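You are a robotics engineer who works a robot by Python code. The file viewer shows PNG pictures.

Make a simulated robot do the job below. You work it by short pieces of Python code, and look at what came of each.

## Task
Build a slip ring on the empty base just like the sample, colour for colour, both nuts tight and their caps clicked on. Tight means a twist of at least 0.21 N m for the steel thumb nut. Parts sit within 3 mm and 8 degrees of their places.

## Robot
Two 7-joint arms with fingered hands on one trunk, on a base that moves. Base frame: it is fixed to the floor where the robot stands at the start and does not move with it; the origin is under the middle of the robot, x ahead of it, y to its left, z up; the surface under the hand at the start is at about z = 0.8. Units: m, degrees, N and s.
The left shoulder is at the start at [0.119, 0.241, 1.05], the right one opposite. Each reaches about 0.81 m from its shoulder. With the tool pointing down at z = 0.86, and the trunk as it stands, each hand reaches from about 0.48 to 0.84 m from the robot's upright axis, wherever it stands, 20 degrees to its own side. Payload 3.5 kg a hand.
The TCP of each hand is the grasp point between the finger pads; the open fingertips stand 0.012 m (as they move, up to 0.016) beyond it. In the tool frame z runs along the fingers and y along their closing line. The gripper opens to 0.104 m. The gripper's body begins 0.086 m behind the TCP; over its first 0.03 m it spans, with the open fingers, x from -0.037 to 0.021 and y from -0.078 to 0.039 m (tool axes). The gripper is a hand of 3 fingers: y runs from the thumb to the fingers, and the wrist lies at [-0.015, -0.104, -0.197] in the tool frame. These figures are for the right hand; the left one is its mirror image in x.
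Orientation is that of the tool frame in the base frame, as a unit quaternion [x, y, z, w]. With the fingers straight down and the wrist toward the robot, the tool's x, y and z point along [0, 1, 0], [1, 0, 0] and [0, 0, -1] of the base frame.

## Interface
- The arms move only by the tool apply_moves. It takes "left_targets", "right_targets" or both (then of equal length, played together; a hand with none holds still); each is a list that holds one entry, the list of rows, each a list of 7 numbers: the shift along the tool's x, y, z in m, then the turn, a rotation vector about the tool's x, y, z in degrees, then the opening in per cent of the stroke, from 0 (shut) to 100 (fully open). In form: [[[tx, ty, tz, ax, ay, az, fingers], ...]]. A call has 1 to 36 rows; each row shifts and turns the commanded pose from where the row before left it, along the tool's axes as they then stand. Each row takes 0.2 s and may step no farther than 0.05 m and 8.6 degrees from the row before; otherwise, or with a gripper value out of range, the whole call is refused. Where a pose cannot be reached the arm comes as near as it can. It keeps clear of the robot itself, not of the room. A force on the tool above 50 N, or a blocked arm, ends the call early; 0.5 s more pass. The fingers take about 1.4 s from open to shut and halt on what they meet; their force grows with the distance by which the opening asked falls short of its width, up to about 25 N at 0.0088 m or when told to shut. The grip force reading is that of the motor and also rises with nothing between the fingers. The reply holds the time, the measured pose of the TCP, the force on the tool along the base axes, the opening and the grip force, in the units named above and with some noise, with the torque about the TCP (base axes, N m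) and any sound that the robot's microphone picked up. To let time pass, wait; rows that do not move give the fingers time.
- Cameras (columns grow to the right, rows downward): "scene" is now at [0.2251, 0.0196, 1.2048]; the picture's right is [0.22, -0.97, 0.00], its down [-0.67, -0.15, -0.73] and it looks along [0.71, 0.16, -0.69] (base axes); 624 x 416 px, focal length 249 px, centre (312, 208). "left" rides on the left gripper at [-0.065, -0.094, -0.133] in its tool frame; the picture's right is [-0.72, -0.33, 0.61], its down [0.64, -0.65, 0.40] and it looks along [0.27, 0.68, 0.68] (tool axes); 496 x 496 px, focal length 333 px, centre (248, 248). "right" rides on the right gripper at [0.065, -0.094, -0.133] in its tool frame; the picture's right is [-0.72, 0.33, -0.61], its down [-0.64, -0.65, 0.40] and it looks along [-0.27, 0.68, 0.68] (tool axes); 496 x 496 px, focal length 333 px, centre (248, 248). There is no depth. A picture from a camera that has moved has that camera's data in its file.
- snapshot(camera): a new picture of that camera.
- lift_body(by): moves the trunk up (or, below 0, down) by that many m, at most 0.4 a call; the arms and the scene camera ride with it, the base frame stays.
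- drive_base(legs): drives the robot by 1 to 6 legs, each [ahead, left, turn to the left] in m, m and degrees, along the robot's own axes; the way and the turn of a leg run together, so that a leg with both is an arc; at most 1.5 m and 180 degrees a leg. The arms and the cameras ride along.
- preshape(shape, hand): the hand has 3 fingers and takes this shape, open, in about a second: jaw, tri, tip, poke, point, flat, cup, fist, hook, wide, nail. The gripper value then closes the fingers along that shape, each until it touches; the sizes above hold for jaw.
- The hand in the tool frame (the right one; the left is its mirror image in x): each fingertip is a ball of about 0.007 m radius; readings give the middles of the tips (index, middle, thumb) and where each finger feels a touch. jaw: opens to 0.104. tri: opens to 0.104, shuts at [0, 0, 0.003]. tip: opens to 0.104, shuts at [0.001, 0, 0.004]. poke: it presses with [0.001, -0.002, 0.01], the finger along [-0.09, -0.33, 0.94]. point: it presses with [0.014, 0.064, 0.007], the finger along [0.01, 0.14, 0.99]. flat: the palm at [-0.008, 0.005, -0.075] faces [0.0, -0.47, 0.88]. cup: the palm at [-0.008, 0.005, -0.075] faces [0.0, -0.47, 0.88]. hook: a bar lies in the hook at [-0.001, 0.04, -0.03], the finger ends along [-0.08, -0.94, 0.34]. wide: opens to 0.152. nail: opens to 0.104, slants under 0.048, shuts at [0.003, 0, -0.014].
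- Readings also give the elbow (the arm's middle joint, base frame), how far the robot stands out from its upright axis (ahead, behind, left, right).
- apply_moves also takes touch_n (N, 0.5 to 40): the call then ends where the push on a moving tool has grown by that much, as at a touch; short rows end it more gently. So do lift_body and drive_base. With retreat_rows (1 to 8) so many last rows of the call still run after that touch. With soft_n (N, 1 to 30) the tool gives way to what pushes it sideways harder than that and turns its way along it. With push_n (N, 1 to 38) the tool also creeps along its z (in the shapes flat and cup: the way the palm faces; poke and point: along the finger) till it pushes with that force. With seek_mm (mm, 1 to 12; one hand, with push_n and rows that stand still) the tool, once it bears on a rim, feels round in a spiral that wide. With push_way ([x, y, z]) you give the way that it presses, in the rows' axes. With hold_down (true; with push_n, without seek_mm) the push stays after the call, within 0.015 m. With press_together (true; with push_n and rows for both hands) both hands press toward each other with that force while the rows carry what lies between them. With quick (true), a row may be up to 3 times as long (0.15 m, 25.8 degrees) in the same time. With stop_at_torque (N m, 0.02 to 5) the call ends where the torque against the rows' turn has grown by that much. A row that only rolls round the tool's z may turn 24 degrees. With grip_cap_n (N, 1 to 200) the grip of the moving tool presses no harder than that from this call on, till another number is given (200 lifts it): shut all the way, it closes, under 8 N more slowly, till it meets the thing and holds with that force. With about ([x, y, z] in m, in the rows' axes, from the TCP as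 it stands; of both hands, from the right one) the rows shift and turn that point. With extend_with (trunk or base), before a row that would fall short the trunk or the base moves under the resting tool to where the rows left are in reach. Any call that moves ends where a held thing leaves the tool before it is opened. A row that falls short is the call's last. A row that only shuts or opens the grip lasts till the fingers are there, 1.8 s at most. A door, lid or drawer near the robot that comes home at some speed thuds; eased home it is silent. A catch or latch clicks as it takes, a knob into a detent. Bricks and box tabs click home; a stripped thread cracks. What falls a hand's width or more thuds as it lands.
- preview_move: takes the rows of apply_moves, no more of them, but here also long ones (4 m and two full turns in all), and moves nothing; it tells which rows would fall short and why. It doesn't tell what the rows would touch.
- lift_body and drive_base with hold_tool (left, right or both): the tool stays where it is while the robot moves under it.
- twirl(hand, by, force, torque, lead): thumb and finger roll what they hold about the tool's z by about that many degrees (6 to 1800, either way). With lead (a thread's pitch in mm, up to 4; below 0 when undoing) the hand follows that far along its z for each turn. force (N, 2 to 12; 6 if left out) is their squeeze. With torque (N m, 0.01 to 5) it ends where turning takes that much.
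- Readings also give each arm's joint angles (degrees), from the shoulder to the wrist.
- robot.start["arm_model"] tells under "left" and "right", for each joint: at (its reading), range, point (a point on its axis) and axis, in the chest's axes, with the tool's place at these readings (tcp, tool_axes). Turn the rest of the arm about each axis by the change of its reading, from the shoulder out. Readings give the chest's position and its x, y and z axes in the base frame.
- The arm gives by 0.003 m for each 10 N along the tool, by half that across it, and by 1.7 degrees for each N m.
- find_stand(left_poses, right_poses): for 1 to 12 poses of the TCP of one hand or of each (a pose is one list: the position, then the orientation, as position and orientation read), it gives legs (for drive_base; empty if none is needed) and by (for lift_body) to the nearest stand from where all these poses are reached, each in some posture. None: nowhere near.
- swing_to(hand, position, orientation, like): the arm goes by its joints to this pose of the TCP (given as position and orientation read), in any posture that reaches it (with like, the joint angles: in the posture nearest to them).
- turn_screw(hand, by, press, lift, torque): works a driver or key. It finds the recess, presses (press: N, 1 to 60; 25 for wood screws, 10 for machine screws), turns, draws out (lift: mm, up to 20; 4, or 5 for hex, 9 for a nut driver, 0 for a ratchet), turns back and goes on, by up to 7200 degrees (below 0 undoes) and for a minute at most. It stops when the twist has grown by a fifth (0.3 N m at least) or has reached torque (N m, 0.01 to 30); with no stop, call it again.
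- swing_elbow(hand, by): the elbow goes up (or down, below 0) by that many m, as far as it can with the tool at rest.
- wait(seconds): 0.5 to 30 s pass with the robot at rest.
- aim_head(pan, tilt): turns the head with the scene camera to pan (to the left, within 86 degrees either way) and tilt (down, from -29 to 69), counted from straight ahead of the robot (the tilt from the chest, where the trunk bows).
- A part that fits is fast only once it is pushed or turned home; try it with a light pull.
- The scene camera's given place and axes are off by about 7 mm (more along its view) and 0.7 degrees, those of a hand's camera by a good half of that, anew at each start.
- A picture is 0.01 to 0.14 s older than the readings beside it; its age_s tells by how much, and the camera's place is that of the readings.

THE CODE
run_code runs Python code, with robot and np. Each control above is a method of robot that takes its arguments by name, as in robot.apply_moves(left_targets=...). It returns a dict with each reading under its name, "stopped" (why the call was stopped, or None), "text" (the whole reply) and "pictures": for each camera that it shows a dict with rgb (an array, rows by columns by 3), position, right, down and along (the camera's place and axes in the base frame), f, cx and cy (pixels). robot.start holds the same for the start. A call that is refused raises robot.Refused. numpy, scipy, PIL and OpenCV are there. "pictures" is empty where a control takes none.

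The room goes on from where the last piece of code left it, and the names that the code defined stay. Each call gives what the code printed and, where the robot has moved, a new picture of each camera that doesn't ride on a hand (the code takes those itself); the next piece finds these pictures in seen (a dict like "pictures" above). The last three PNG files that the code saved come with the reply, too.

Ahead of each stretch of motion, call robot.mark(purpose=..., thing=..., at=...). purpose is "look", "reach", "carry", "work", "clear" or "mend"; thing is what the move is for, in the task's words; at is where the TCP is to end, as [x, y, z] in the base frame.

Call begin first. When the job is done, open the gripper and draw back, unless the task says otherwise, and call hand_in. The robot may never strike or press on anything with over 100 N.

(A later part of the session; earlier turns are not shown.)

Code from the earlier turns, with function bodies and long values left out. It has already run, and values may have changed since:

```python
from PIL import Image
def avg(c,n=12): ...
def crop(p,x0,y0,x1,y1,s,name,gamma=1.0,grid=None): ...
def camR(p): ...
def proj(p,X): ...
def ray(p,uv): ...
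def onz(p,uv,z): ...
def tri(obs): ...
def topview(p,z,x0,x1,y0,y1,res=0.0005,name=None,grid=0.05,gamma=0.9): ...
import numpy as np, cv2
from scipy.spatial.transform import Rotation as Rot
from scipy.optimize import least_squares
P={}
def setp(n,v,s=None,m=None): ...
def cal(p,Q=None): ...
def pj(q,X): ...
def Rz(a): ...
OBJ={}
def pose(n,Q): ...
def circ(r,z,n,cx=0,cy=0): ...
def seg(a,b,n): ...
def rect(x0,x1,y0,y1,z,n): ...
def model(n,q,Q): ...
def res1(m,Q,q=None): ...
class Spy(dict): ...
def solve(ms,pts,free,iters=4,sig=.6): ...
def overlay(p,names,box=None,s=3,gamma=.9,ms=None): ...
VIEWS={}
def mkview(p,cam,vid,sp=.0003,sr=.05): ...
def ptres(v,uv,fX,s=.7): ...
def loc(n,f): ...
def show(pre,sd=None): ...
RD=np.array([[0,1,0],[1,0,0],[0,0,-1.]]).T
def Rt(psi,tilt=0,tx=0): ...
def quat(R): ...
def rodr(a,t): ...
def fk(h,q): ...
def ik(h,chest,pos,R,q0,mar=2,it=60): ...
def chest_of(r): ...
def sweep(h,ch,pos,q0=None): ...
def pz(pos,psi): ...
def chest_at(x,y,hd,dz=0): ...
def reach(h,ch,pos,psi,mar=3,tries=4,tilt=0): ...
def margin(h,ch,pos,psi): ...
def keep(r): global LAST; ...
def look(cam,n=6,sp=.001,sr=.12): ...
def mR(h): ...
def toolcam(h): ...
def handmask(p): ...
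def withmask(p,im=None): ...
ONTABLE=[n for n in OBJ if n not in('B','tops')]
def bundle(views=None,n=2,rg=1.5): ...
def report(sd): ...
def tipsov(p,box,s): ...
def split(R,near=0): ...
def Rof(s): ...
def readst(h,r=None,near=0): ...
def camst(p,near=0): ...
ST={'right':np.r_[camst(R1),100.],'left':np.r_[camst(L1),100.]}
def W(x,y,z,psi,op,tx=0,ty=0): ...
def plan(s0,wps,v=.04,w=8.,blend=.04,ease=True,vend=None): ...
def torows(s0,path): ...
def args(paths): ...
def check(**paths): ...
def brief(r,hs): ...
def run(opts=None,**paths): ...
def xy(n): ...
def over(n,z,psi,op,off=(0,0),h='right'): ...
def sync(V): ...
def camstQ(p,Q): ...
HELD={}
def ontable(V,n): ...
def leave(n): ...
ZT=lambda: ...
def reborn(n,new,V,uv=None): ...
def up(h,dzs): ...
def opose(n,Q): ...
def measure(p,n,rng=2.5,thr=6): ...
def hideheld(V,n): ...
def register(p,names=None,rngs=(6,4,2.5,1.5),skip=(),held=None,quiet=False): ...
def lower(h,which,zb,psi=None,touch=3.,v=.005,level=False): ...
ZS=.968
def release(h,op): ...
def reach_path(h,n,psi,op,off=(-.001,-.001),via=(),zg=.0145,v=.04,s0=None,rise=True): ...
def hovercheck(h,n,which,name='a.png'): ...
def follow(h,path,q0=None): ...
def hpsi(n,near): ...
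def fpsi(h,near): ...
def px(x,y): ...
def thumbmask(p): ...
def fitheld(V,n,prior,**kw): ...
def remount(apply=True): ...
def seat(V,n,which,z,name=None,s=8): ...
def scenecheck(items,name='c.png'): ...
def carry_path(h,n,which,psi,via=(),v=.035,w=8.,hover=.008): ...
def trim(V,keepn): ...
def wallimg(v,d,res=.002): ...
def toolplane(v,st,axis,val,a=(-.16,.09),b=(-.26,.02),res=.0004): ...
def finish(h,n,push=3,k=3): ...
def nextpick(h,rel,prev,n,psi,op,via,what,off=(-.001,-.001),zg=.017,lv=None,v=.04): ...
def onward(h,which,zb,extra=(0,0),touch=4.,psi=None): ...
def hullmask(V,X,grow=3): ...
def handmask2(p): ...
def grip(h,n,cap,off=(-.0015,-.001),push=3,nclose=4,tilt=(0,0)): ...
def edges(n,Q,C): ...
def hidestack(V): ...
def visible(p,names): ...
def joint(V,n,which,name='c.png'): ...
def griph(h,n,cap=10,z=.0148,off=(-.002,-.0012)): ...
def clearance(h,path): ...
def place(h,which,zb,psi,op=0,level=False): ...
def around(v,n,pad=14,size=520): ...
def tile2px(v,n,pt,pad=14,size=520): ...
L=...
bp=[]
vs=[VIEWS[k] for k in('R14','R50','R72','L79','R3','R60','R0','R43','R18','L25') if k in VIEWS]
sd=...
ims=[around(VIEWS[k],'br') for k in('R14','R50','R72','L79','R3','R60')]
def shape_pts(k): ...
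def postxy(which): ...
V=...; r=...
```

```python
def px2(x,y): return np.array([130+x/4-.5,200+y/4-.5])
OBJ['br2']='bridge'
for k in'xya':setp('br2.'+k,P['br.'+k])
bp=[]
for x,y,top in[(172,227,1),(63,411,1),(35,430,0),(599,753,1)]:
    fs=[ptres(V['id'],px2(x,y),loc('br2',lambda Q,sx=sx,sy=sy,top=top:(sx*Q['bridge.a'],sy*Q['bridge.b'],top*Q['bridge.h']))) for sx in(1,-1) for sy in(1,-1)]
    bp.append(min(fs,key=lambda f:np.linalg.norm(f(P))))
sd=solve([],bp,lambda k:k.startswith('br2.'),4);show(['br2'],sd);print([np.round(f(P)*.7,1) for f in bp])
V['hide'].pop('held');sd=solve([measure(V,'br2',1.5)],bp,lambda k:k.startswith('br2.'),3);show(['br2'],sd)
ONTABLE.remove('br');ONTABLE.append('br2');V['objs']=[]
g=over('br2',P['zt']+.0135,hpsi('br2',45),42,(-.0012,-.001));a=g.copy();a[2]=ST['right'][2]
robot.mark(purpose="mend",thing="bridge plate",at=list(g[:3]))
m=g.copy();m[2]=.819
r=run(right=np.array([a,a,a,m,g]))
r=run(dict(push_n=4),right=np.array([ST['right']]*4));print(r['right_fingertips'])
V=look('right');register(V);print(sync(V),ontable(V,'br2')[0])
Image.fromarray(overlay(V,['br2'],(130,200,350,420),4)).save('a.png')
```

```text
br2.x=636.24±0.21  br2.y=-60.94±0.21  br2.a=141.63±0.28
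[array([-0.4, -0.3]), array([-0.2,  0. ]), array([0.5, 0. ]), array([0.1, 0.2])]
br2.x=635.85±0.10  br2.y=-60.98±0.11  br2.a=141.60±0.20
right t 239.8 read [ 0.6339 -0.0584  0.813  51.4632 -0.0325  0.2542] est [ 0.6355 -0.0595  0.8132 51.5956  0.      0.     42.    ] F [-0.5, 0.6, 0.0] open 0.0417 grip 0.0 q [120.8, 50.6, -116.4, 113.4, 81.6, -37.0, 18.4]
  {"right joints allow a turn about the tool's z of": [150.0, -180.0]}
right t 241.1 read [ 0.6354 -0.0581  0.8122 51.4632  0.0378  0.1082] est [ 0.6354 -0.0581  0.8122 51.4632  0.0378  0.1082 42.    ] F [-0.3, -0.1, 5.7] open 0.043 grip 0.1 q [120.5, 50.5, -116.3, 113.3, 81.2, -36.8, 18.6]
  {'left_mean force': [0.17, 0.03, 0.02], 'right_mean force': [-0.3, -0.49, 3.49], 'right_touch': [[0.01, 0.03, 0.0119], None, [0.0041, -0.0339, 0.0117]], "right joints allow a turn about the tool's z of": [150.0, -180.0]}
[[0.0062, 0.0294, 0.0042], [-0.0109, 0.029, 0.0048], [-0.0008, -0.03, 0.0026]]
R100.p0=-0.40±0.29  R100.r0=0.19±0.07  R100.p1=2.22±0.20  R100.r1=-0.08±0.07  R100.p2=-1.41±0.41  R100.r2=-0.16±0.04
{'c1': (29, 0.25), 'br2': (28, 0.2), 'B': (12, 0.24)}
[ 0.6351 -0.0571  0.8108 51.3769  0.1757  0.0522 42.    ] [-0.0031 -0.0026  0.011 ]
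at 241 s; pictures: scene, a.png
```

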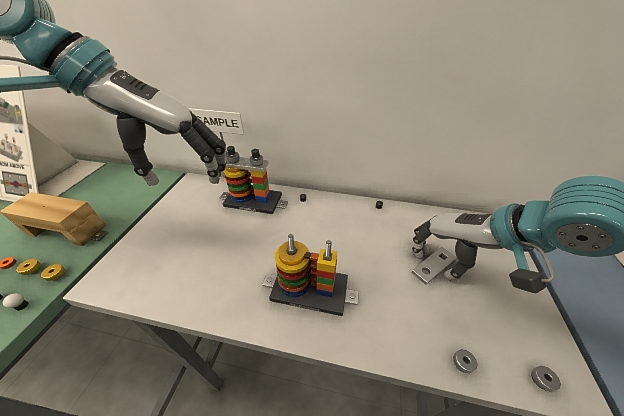

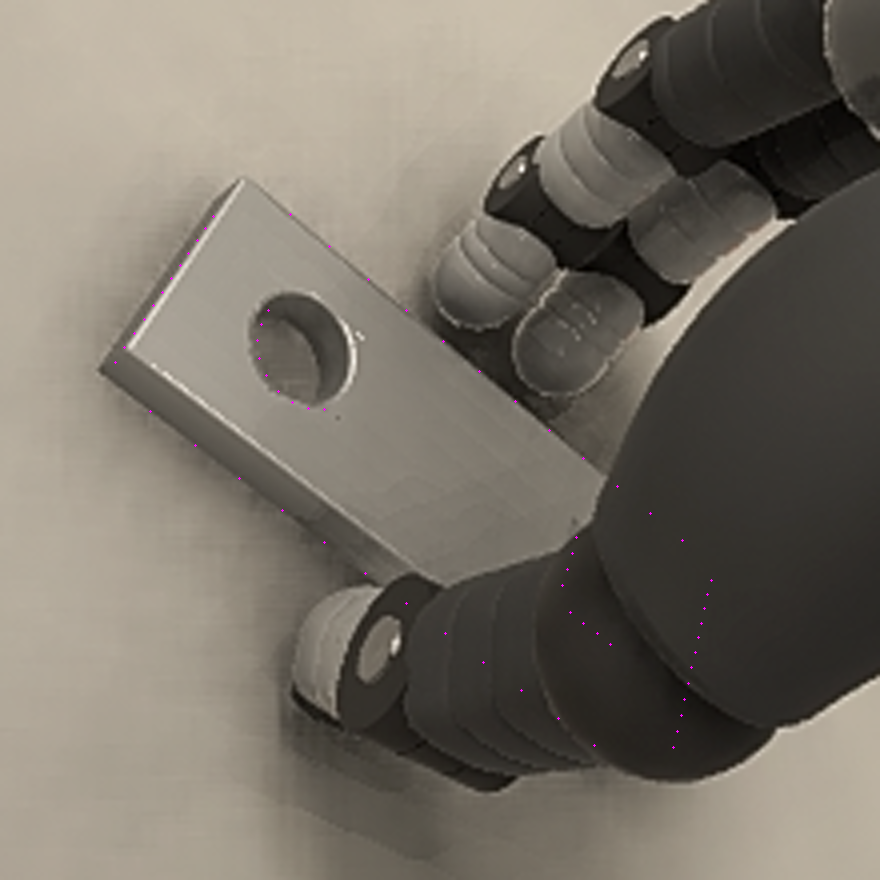

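```python
def bridge_tool(h,labs,z0,sz=.0003,st=.5,init=None):
    """bridge pose in the tool frame from labelled corners [(uv,(sx,sy,top))] and hole middles"""
    q=toolcam(h)
    def f(x):
        M=Rot.from_rotvec(x[3:]).as_matrix()@np.diag([1,-1,-1.]);out=[]
        for uv,X in labs: out+=list((pj(q,x[:3]+M@np.array(X))-uv)/.5)
        return np.r_[out,(x[2]-z0)/sz,x[3:5]/np.radians(st)]
    s=least_squares(f,[0,0,z0,0,0,0],x_scale=[.001]*3+[.02]*3);x=s.x
    print('bridge in tool mm',np.round(x[:3]*1e3,1),'deg',np.round(np.degrees(x[3:]),1),'res',np.round(s.fun[:-3]*.5,1))
    return x[:3],Rot.from_rotvec(x[3:]).as_matrix()@np.diag([1,-1,-1.])
A_,B_,H_=P['bridge.a'],P['bridge.b'],P['bridge.h']
c,M=bridge_tool('right',[(px2(244,178),(A_,-B_,H_)),(px2(128,348),(A_,B_,H_)),(px2(99,368),(A_,B_,0)),(px2(304,349),(.027,0,H_))],.012)
```

```text
bridge in tool mm [-2.3 -2.2 12. ] deg [ 0.2 -0.1  0.4] res [ 0.5 -0.3 -0.1 -0.  -0.   0.4 -0.3 -0.2]
at 241 s; pictures: none, as the robot has not moved
```

```python
s=ST['right'].copy();s[6]=0
r=run(dict(push_n=4,grip_cap_n=5),right=np.array([s]*5));print(r['right_fingertips'])
V=look('right');Image.fromarray(overlay(V,[],(130,200,350,420),4)).save('b.png')
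if r['right_gripper_force']>3.5:
    robot.mark(purpose="carry",thing="bridge plate onto both posts",at=[*postxy('mid'),.915])
    r=run(right=up('right',[.003,.005,.008,.008]));print(r['right_fingertips'],r['right_ft_torque'])
    V=look('right',12);Image.fromarray(overlay(V,[],(130,200,350,420),4)).save('a.png')
```

```text
right t 242.6 read [ 0.6349 -0.0589  0.8113 51.5714  0.0754  0.2165] est [ 0.6349 -0.0589  0.8113 51.5714  0.0754  0.2165  0.    ] F [-0.6, 0.1, 3.0] open 0.0263 grip 4.7 q [120.5, 50.5, -116.2, 113.4, 81.2, -36.8, 18.6]
  {'left_mean force': [0.1, -0.15, 0.01], 'right_mean force': [-0.44, -0.07, 4.02], 'right_touch': [[0.0069, 0.0168, 0.0078], [-0.0116, 0.0147, 0.0034], [-0.0006, -0.0196, 0.0054]], "right joints allow a turn about the tool's z of": [150.0, -180.0]}
[[0.006, 0.0199, 0.0033], [-0.0105, 0.0198, 0.0044], [0.0006, -0.0227, 0.0037]]
right t 243.8 read [ 0.6341 -0.0586  0.8345 51.4632 -0.0325  0.2542] est [ 0.6349 -0.0589  0.8353 51.5714  0.0754  0.2165  0.    ] F [0.1, -0.2, -0.4] open 0.0255 grip 5.4 q [122.8, 51.2, -114.5, 113.9, 84.9, -39.7, 16.9]
  {'right_touch': [[0.007, 0.0152, 0.0036], [-0.0111, 0.0147, 0.0051], [-0.0003, -0.0184, 0.0051]], "right joints allow a turn about the tool's z of": [180.0, -180.0]}
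[[0.0061, 0.0205, 0.0039], [-0.0105, 0.0198, 0.0044], [0.0006, -0.0227, 0.0037]] [-0.02, -0.02, 0.01]
at 244 s; pictures: scene, b.png, a.png
```

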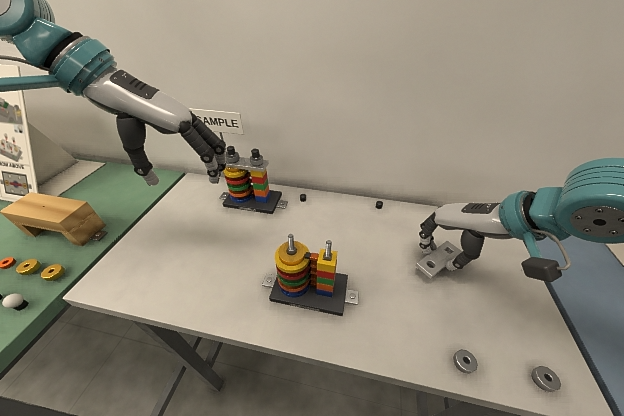

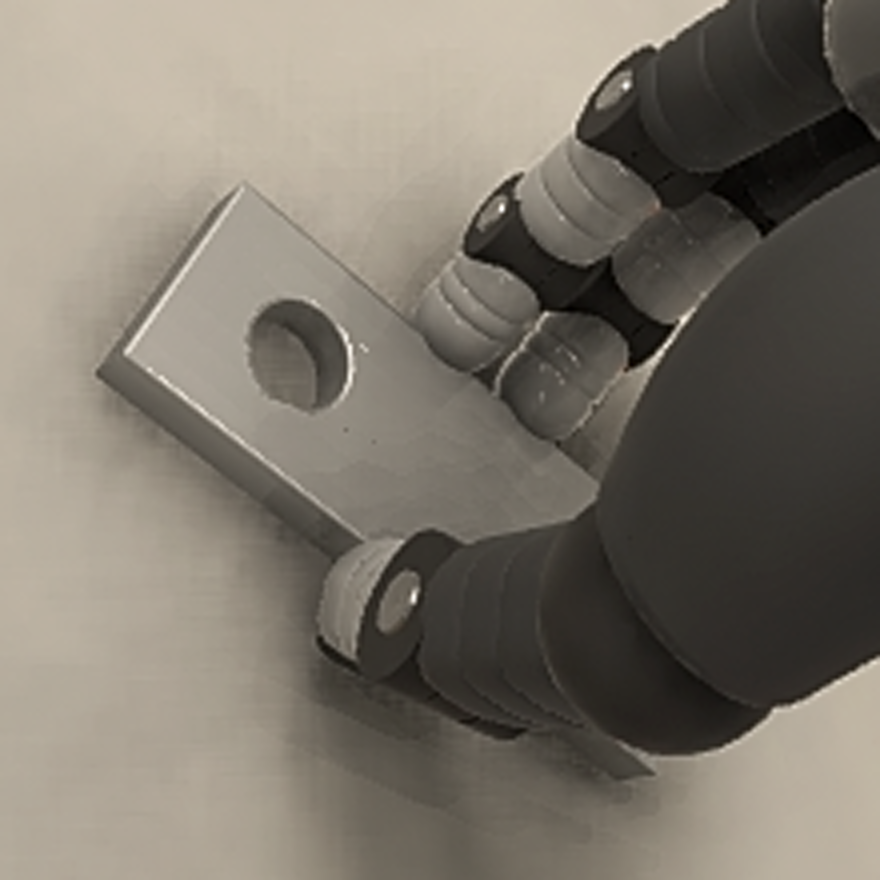

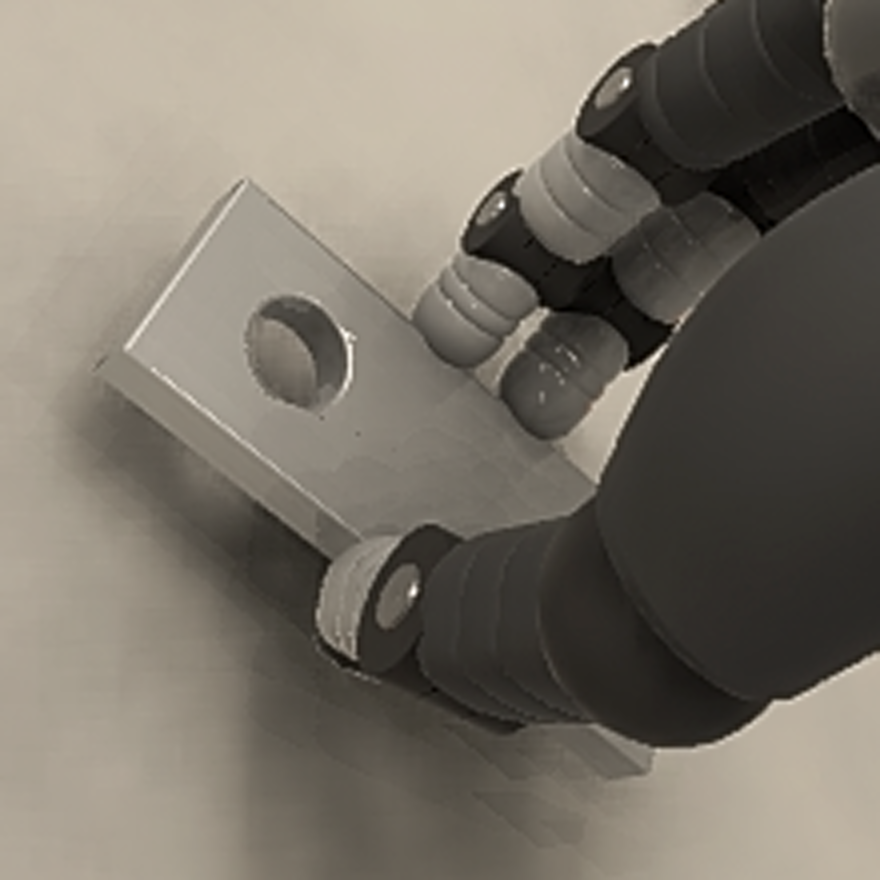

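```python
HELD['right']=bridge_tool('right',[(px2(247,179),(A_,-B_,H_)),(px2(126,350),(A_,B_,H_)),(px2(96,369),(A_,B_,0)),(px2(300,352),(.027,0,H_)),(px2(652,770),(-A_,B_,H_)),(px2(610,779),(-A_,B_,0))],.012,.0006,2)
leave('br2');V['objs']=[]
psi=fpsi('right',3);tgt=place('right','mid',ZT()+.008,psi);t1=tgt.copy();t1[2]+=.012;s=ST['right']
pa=plan(s,[W(s[0]-.003,s[1]+.003,.87,s[3]-2,0),W(.58,.035,.968,25,0),t1,tgt],v=.028,blend=.035);print(psi,np.round(pa,3))
if check(right=pa):
    r=run(right=pa)
    V=look('right',12);register(V,held='br2');print(sync(V))
    pos,R=camstQ(V,P);c,M=HELD['right'];OBJ['H']='bridge';t=pos+R@c;a,tx,ty=split(R@M@RD)
    for k,v in zip(('x','y','z','a','tx','ty'),(*t,*np.radians([a,tx,ty]))):P['H.'+k]=v
    print((xy('H')-postxy('mid'))*1e3,a-90-np.degrees(P['B.a']))
    Image.fromarray(overlay(V,V['objs'],None,2,.8)).save('a.png');Image.fromarray(overlay(V,['H'],(130,200,350,420),4)).save('b.png')
    VL=look('left',12);register(VL);Image.fromarray(overlay(VL,VL['objs']+['H'],None,2,.8)).save('c.png')
```

```text
bridge in tool mm [-2.1 -3.1 12.3] deg [0.2 0.9 0.8] res [-0.2 -0.2 -0.1 -0.2  0.   0.3  0.3 -0.1 -0.2  0.4  0.2 -0.2]
4.109091965665172 [[ 0.634 -0.058  0.849 50.792  0.046  0.132  0.   ]
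 [ 0.628 -0.049  0.874 47.948  0.008  0.022  0.   ]
 [ 0.619 -0.034  0.894 43.565  0.     0.     0.   ]
 [ 0.609 -0.016  0.913 38.898  0.     0.     0.   ]
 [ 0.6    0.001  0.931 34.232  0.     0.     0.   ]
 [ 0.59   0.018  0.949 29.547  0.     0.     0.   ]
 [ 0.579  0.039  0.963 24.699  0.     0.     0.   ]
 [ 0.568  0.064  0.968 20.009  0.     0.     0.   ]
 [ 0.557  0.089  0.969 15.608  0.     0.     0.   ]
 [ 0.547  0.114  0.969 11.216  0.     0.     0.   ]
 [ 0.536  0.139  0.969  6.826  0.     0.     0.   ]
 [ 0.53   0.154  0.965  4.144  0.     0.     0.   ]
 [ 0.53   0.154  0.958  4.109  0.     0.     0.   ]]
right 13 rows; near: {'sq': (0.019, 'fing'), 'rd': (0.02, 'fing')}
right t 246.9 read [ 0.5297  0.1534  0.9565  4.1342 -0.162  -0.0058] est [0.5299 0.1545 0.958  4.1091 0.     0.     0.    ] F [0.1, 0.2, -0.5] open 0.0247 grip 4.9 q [144.2, 1.1, -101.3, 110.3, 87.0, -78.2, 108.1]
  {'right_touch': [[0.0057, 0.015, 0.0048], [-0.0108, 0.014, 0.0042], [-0.0003, -0.0186, 0.0049]], "right joints allow a turn about the tool's z of": [90.0, -200.0]}
R103.p0=0.22±0.71  R103.r0=0.02±0.10  R103.p1=0.19±0.62  R103.r1=0.02±0.09  R103.p2=-0.53±0.69  R103.r2=-0.05±0.07
{'c1': (30, 0.1), 'B': (6, 0.13)}
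[ 0.5289  0.1535  0.9569  4.2286  0.0022 -0.0716  0.    ]
[-1.0219 -0.9685] 0.1199967289552899
L104.p0=0.36±0.55  L104.r0=-0.01±0.05  L104.p1=0.67±0.30  L104.r1=0.01±0.07  L104.p2=-0.37±0.57  L104.r2=-0.04±0.04
{'n1': (65, 0.13), 'n2': (65, 0.13), 'c1': (17, 0.12), 'B': (20, 0.13), 'tsq': (4, 0.52)}
at 247 s; pictures: scene, a.png, b.png, c.png
```

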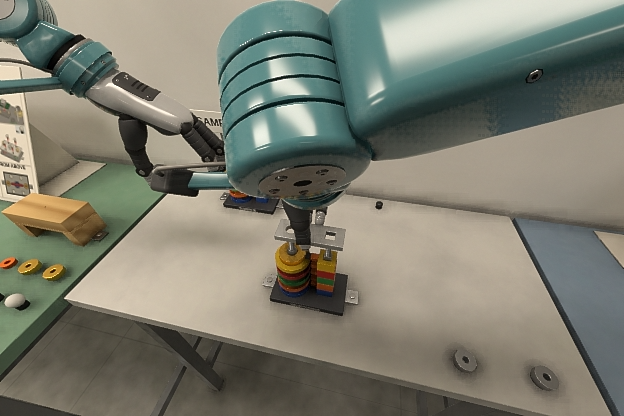

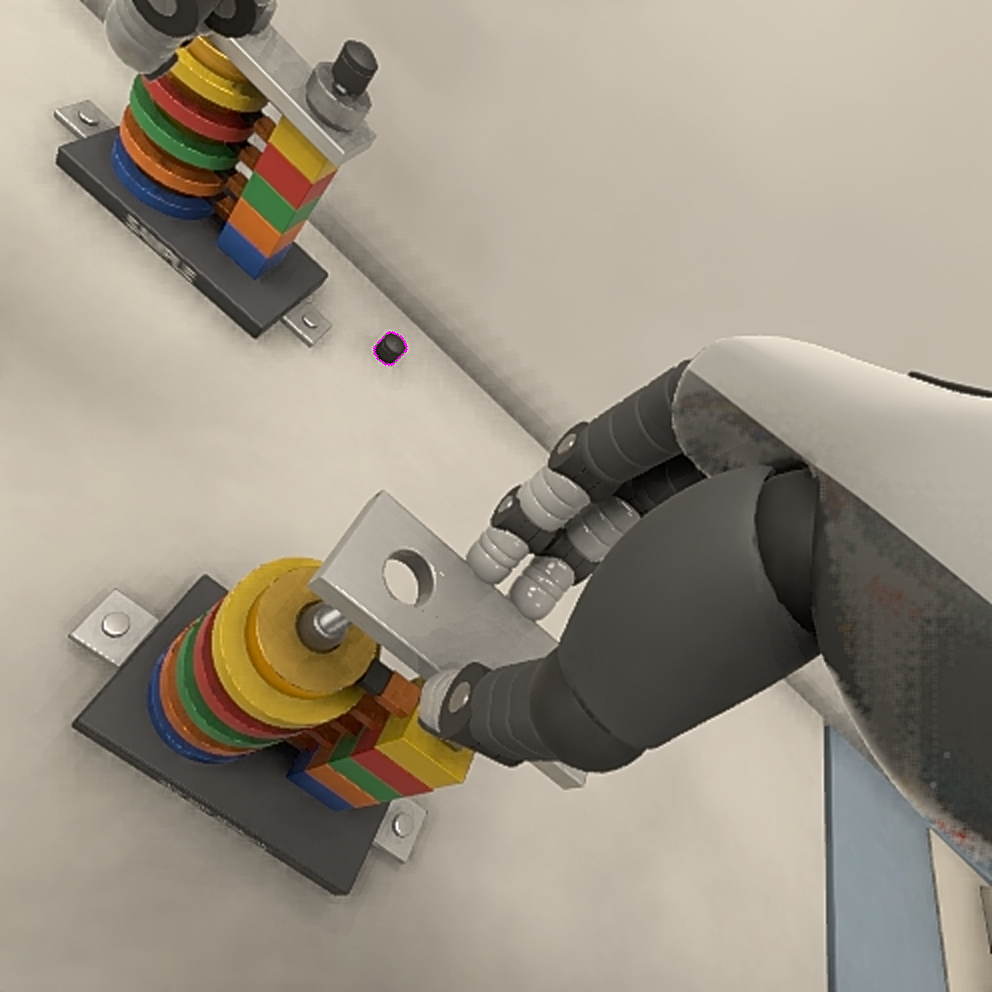

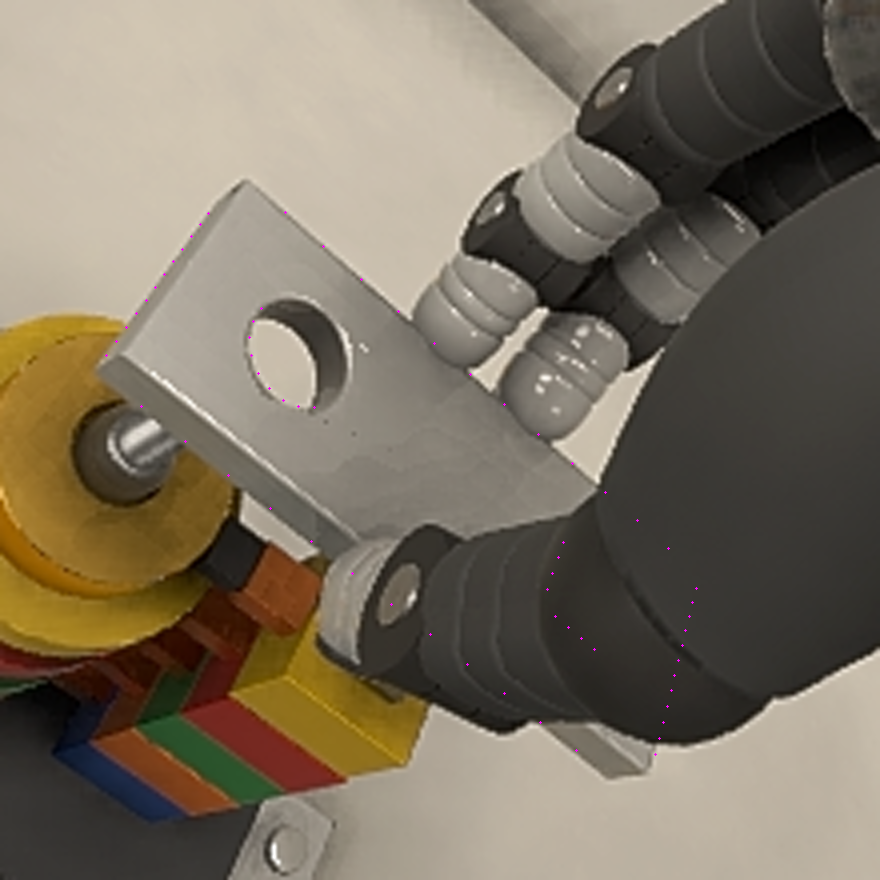

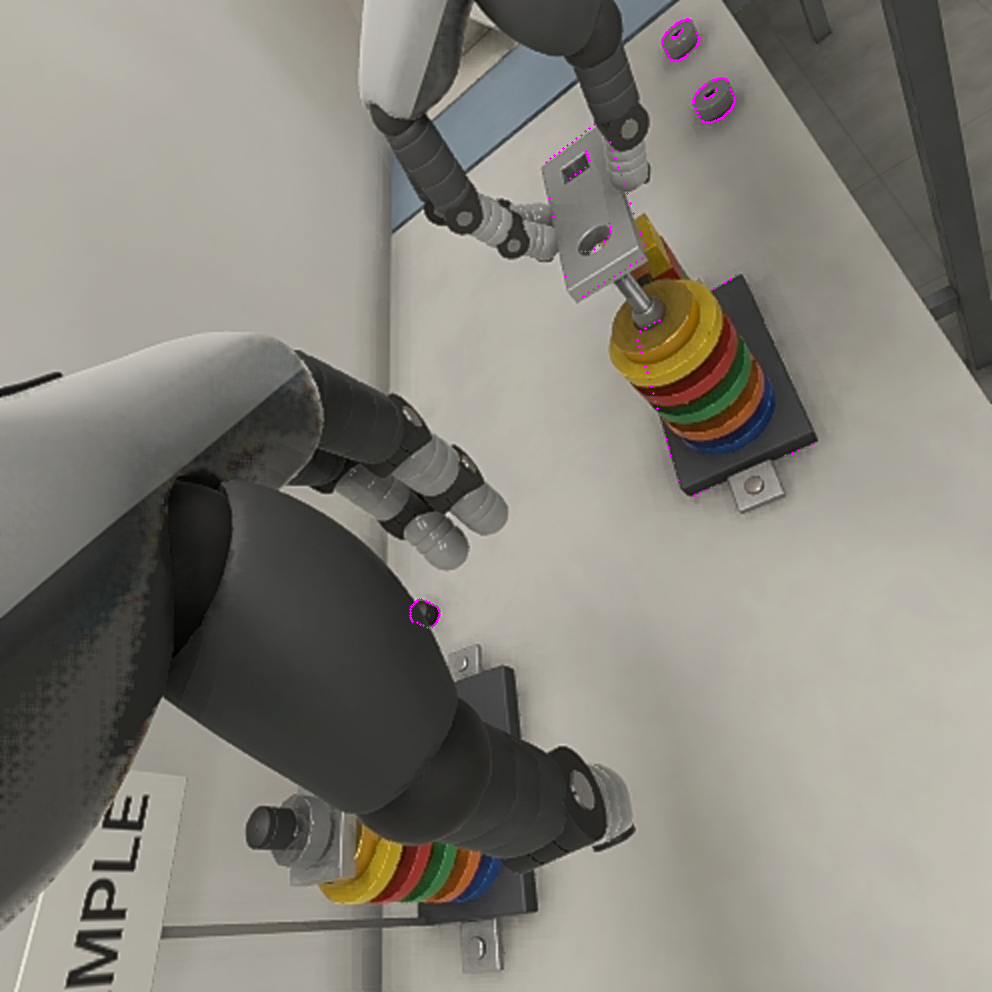

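```python
V['objs']=[];VL['objs']=[]
r=lower('right','mid',.9005,psi=fpsi('right',3),touch=4,v=.004)
V=look('right',12);register(V,held='br2');print(sync(V));V['objs']=[]
Image.fromarray(overlay(V,[],(100,200,370,460),4,.8)).save('a.png')
VL=look('left',12);register(VL);VL['objs']=[];Image.fromarray(overlay(VL,[],(250,60,420,260),5,.8)).save('c.png')
```

```text
12 {'rd': (0.015, 'fing'), 'sq': (0.014, 'fing')}
right t 250.1 read [ 0.5315  0.1551  0.9138  3.8102 -0.162  -0.0054] est [ 0.5315  0.1551  0.9138  3.8102 -0.162  -0.0054  0.    ] F [0.3, -0.6, 1.5] open 0.0251 grip 4.7 q [141.5, -1.3, -105.5, 112.0, 82.4, -75.8, 113.6]
STOPPED stopped in row 12 (right hand): the force on the tool changed by as much as was asked; the commanded pose now lies on the row's line, as far along as the tool got {'right_touch': [[0.0061, 0.0137, 0.0036], [-0.0108, 0.0139, 0.0038], [-0.0013, -0.0185, 0.0034]], "right joints allow a turn about the tool's z of": [90.0, -210.0], 'stopped in row 12 (right hand)': "the force on the tool changed by as much as was asked; the commanded pose now lies on the row's line, as far along as the tool got"}
R105.p0=0.45±0.65  R105.r0=-0.04±0.10  R105.p1=-0.56±0.60  R105.r1=-0.04±0.08  R105.p2=0.37±0.64  R105.r2=-0.04±0.07
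{'c1': (30, 0.12), 'B': (6, 0.06)}
[ 0.5301  0.1557  0.9146  3.7779 -0.1866  0.0316  0.    ]
L106.p0=0.42±0.35  L106.r0=0.03±0.04  L106.p1=0.55±0.29  L106.r1=0.02±0.06  L106.p2=0.03±0.44  L106.r2=-0.03±0.03
{'n1': (65, 0.13), 'n2': (65, 0.24), 'c1': (17, 0.13), 'B': (20, 0.25), 'tsq': (24, 0.13)}
at 250 s; pictures: scene, a.png, c.png
```

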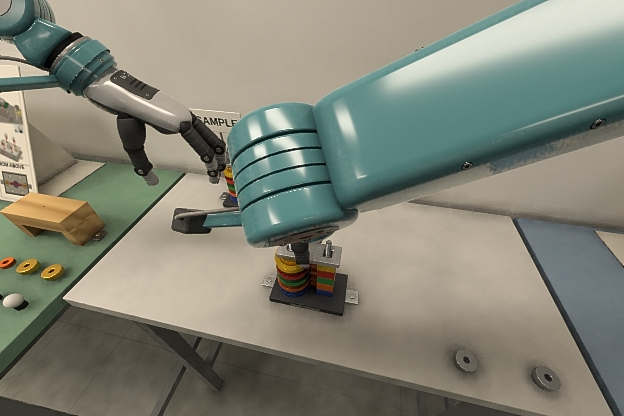

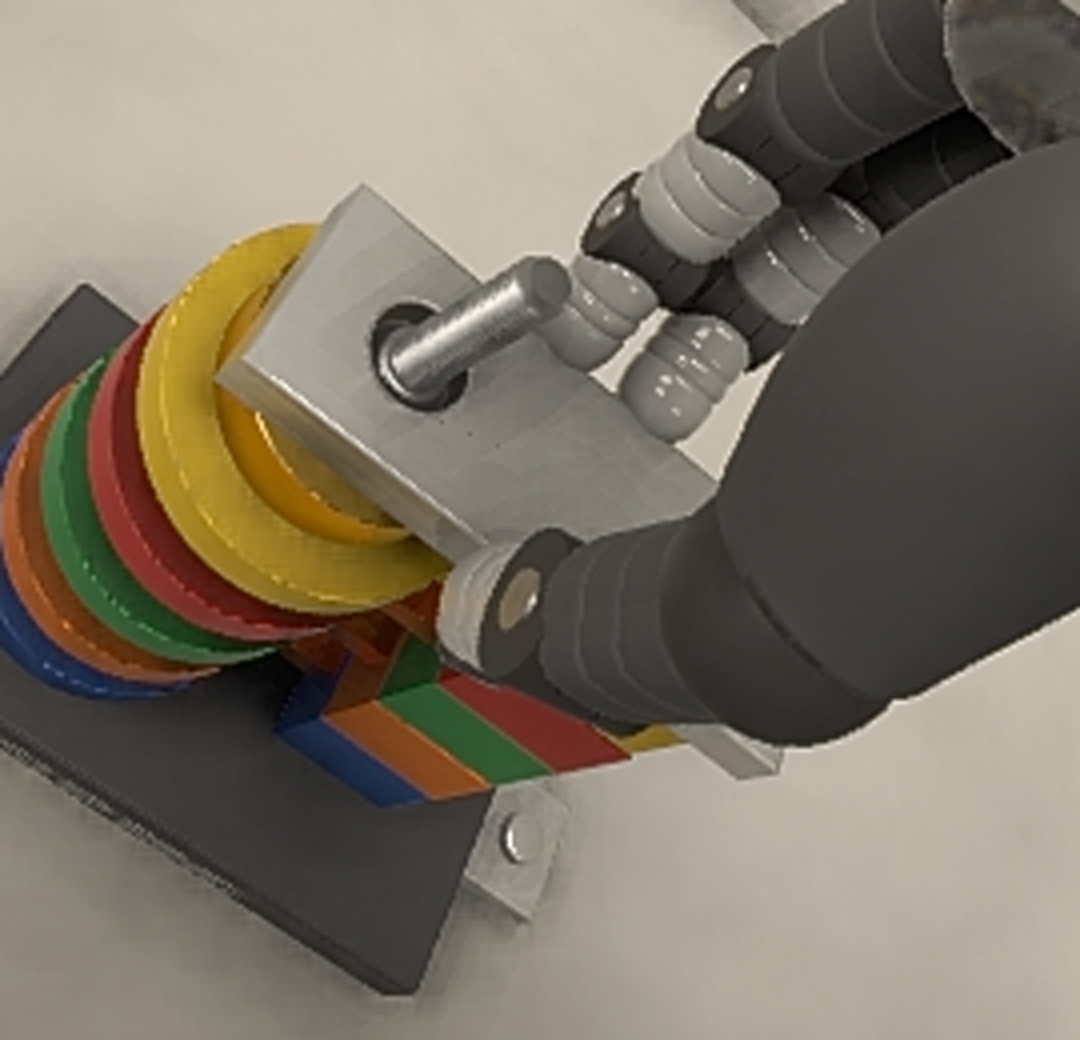

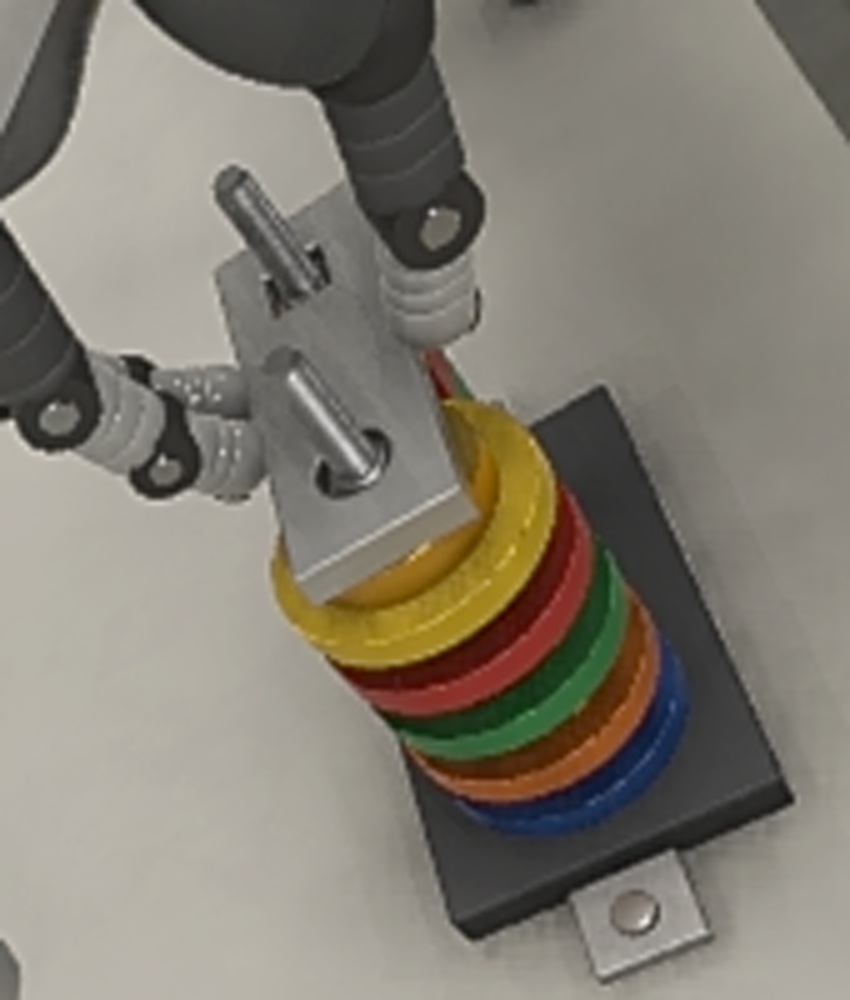

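```python
s0=ST['right'].copy();s0[6]=42;u=s0.copy();u[2]=ZS;u[4:6]=0
g=over('n1',.868,130,60,(0,0))
pa=plan(s0,[u,W(.515,.03,.962,55,50),g],blend=.022,w=8.3);print(np.round(pa[::2],3))
if check(right=pa):
    robot.mark(purpose="clear",thing="bridge plate",at=[s0[0],s0[1],ZS]);release('right',42)
    robot.mark(purpose="reach",thing="steel thumb nut",at=[g[0],g[1],.812])
    r=run(right=pa)
    r=keep(robot.preshape(shape='tip',hand='right'));ST['right'][6]=100;brief(r,['right']);print(r['right_fingertips'])
    V=look('right',12);register(V);print(sync(V))
    Image.fromarray(overlay(V,V['objs'],None,2,.8)).save('a.png')
    Sv=scenecheck([('br2','mid',.102)]) if False else look('scene',12)
    crop(Sv,255,215,375,325,8,'c.png',.8)
    ims=[around(VIEWS[k],n,10) for k,n in(('R18','n1'),('R60','n2'),('R78','n1'),('R78','n2'),(V['id'],'n1'),('L24','n1'))]
    Image.fromarray(np.vstack([np.hstack(ims[:3]),np.hstack(ims[3:])])).save('b.png')
```

```text
[[  0.53    0.156   0.934   3.778  -0.118   0.02   42.   ]
 [  0.526   0.125   0.967  16.133   0.      0.     43.93 ]
 [  0.522   0.085   0.965  32.517   0.      0.     46.489]
 [  0.517   0.045   0.962  48.901   0.      0.     49.041]
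 [  0.51    0.014   0.949  65.284   0.      0.     51.371]
 [  0.501  -0.012   0.929  81.668   0.      0.     53.556]
 [  0.492  -0.038   0.908  98.052   0.      0.     55.74 ]
 [  0.483  -0.063   0.888 114.435   0.      0.     57.925]
 [  0.476  -0.085   0.871 127.952   0.      0.     59.727]]
right 18 rows; near: {'rd': (0.02, 'thumb'), 'sq': (0.019, 'fing')}
right t 251.5 read [ 0.5316  0.1552  0.9133  3.8102 -0.162  -0.0054] est [ 0.5301  0.1557  0.9146  3.7779 -0.1866  0.0316 42.    ] F [0.7, 0.0, -0.1] open 0.0433 grip 0.1 q [141.5, -1.4, -105.6, 112.0, 82.3, -75.8, 113.7]
  {'left_mean force': [-0.02, -0.01, 0.07], 'right_mean force': [-0.34, -0.09, 0.64], "right joints allow a turn about the tool's z of": [90.0, -210.0]}
right t 255.6 read [  0.4751  -0.0873   0.8661 130.3479   0.147   -0.068 ] est [  0.4752  -0.0879   0.868  130.       0.       0.      60.    ] F [-0.6, 0.3, -0.2] open 0.0609 grip 0.1 q [111.5, 58.0, -93.9, 120.7, 127.3, -74.3, -70.1]
  {"right joints allow a turn about the tool's z of": [60.0, -150.0]}
right t 256.5 read [  0.4752  -0.0871   0.8663 130.2403   0.147   -0.0682] est [  0.4752  -0.0879   0.868  130.       0.       0.     100.    ] F [0.6, 0.7, -0.8] open 0.0997 grip 0.1 q [111.6, 58.0, -93.9, 120.7, 127.3, -74.3, -70.0]
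[[0.0006, 0.0562, 0.0032], [-0.0093, -0.0034, -0.0425], [-0.0004, -0.0593, 0.0025]]
R107.p0=-0.59±0.43  R107.r0=-0.01±0.11  R107.p1=0.01±0.58  R107.r1=0.02±0.11  R107.p2=-0.19±0.73  R107.r2=0.02±0.12
{'n1': (56, 0.25)}
[  0.4755  -0.0865   0.8654 130.1596   0.1461  -0.1544 100.    ]
at 257 s; pictures: scene, a.png, c.png, b.png
```

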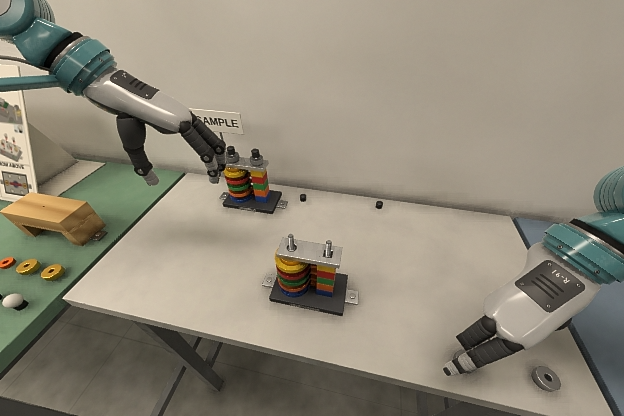

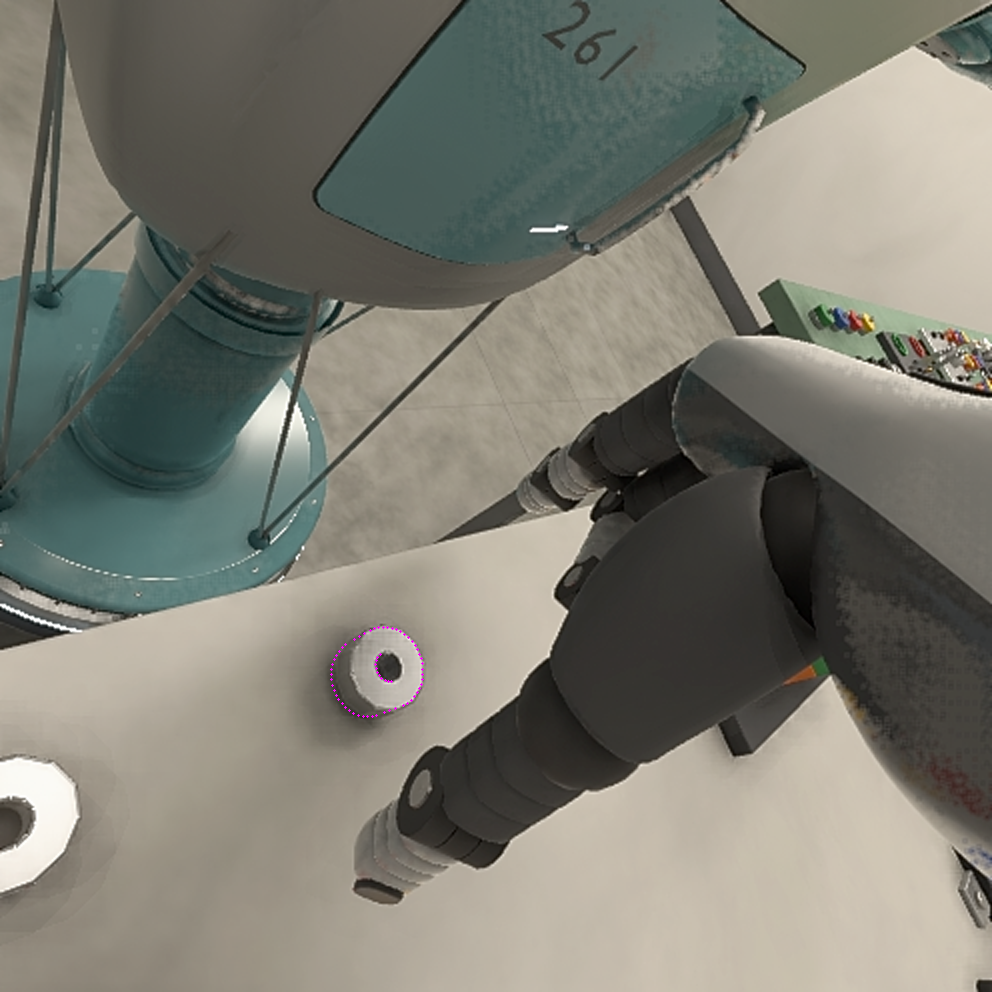

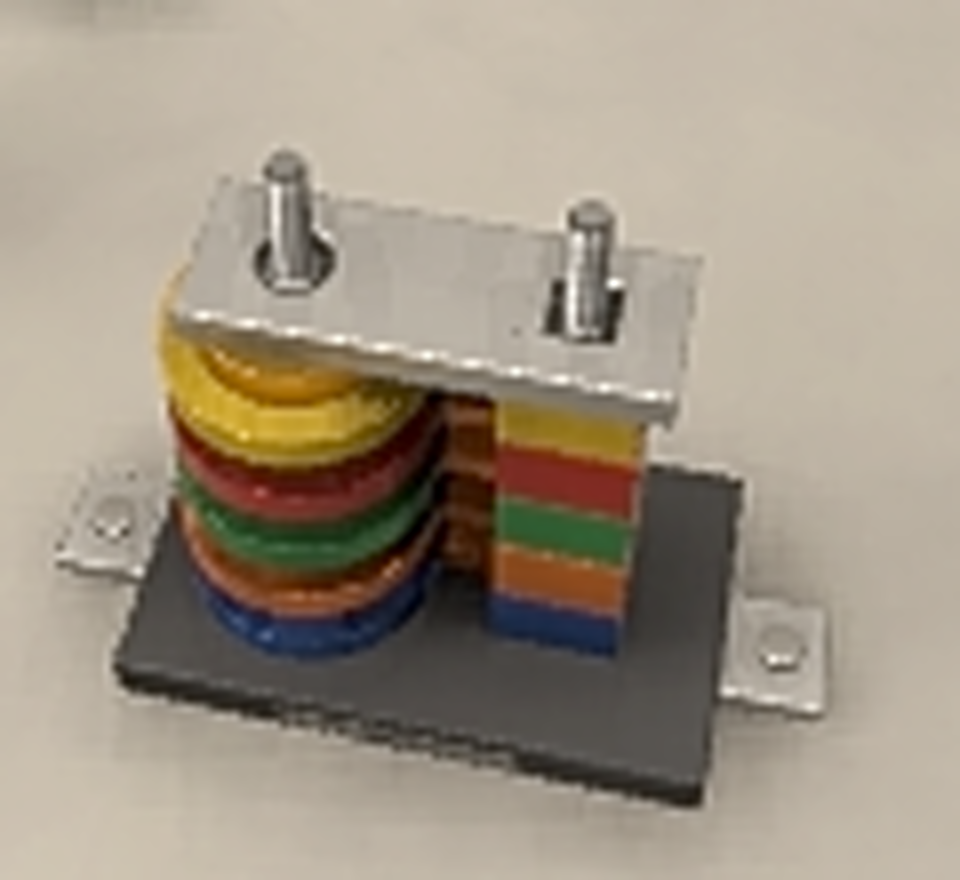

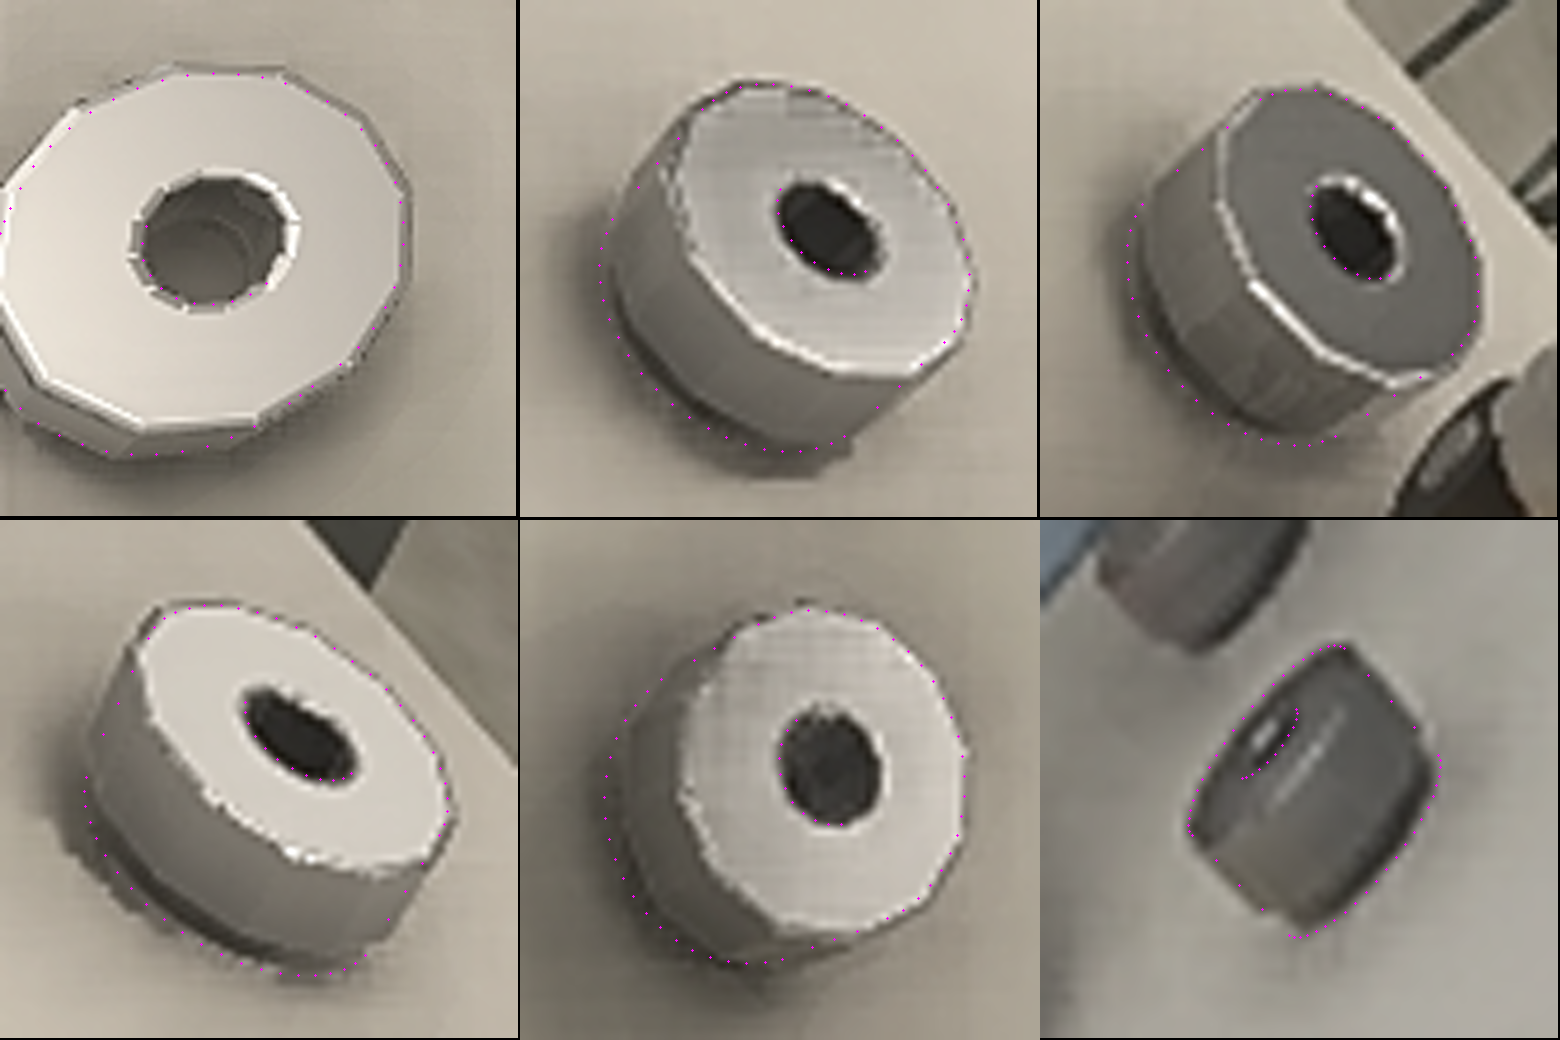

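```python
import inspect
V=look('right',3); register(V); 
print(camst(V), ST['right'])
from PIL import Image
Image.fromarray(np.clip(V['rgb'],0,255).astype(np.uint8)).resize((992,992),Image.BICUBIC).save('a.png')
```

```text
R109.p0=-0.59±0.43  R109.r0=-0.01±0.11  R109.p1=0.02±0.58  R109.r1=0.02±0.11  R109.p2=-0.21±0.73  R109.r2=0.02±0.12
{'n1': (56, 0.26)}
[  0.4755  -0.0865   0.8653 130.1595   0.1464  -0.1544] [  0.4755  -0.0865   0.8654 130.1596   0.1461  -0.1544 100.    ]
at 257 s; pictures: a.png
```

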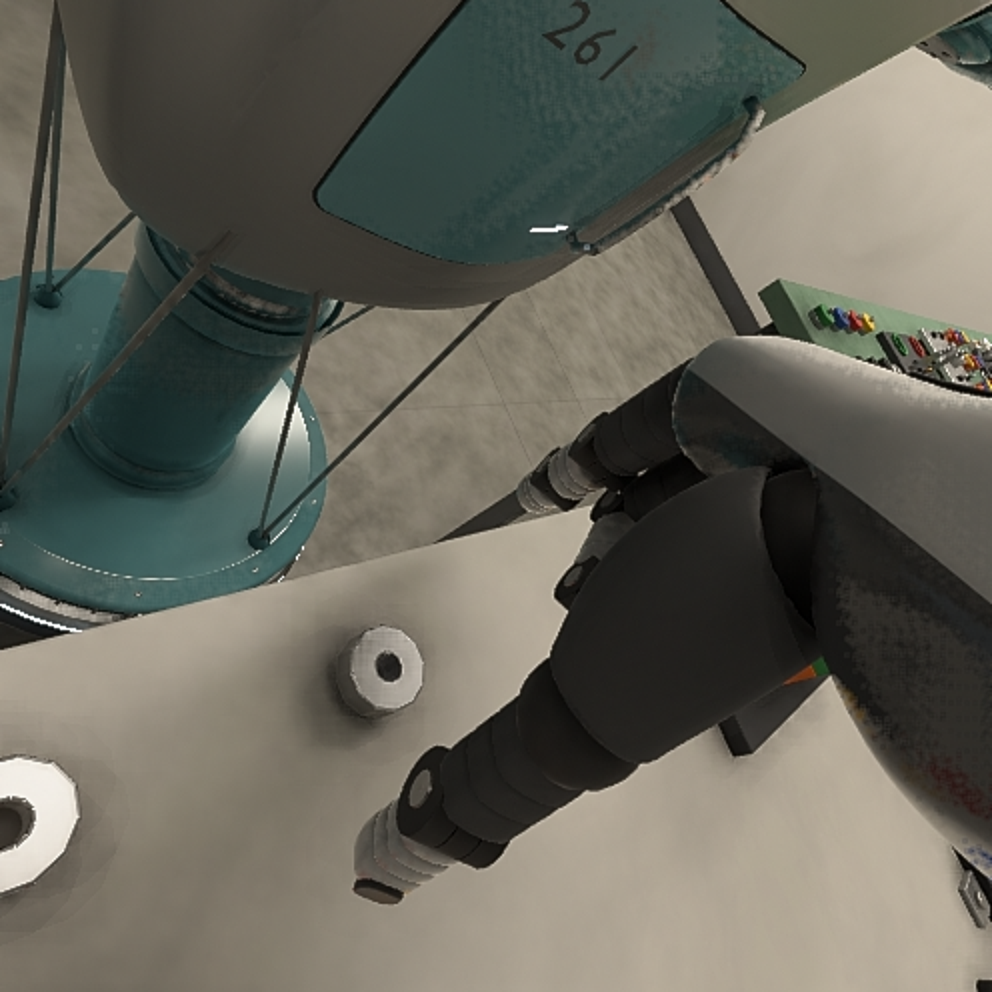

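```python
sync(V)
g=over('n1',P['zt']+.0128,130,38,(.0005,-.0008))
a=g.copy();a[2]+=.02;a[6]=48
pa=plan(ST['right'],[a,g],v=.02,blend=.01)
robot.mark(purpose='reach',thing='steel thumb nut',at=[float(x) for x in g[:3]])
if check(right=pa):
    r=run(right=pa);print(r['right_fingertips'])
    V=look('right');register(V,quiet=True);print(camst(V,130),g)
    print('nut in tool',ontable(V,'n1')[0])
    Image.fromarray(overlay(V,['n1'],(120,180,380,440),3.5)).save('a.png')
```

```text
right 7 rows; near: {}
right t 258.5 read [  0.4768  -0.0899   0.8148 130.3479   0.1075   0.0395] est [  0.4751  -0.087    0.8125 130.       0.       0.      38.    ] F [0.7, 0.3, 0.2] open 0.0412 grip 3.1 q [107.4, 58.0, -99.0, 120.6, 122.1, -69.0, -73.7]
  {"right joints allow a turn about the tool's z of": [60.0, -150.0]}
[[0.0007, 0.0225, 0.0033], [-0.0086, -0.0043, -0.0489], [0.0004, -0.0312, 0.0029]]
{'n1': (28, 0.27), 'n2': (39, 0.31)}
[  0.4749  -0.0893   0.8147 130.1403   0.1697  -0.0174] [  0.4751  -0.087    0.8125 130.       0.       0.      38.    ]
nut in tool [-0.0011  0.0008  0.0149]
at 258 s; pictures: scene, a.png
```

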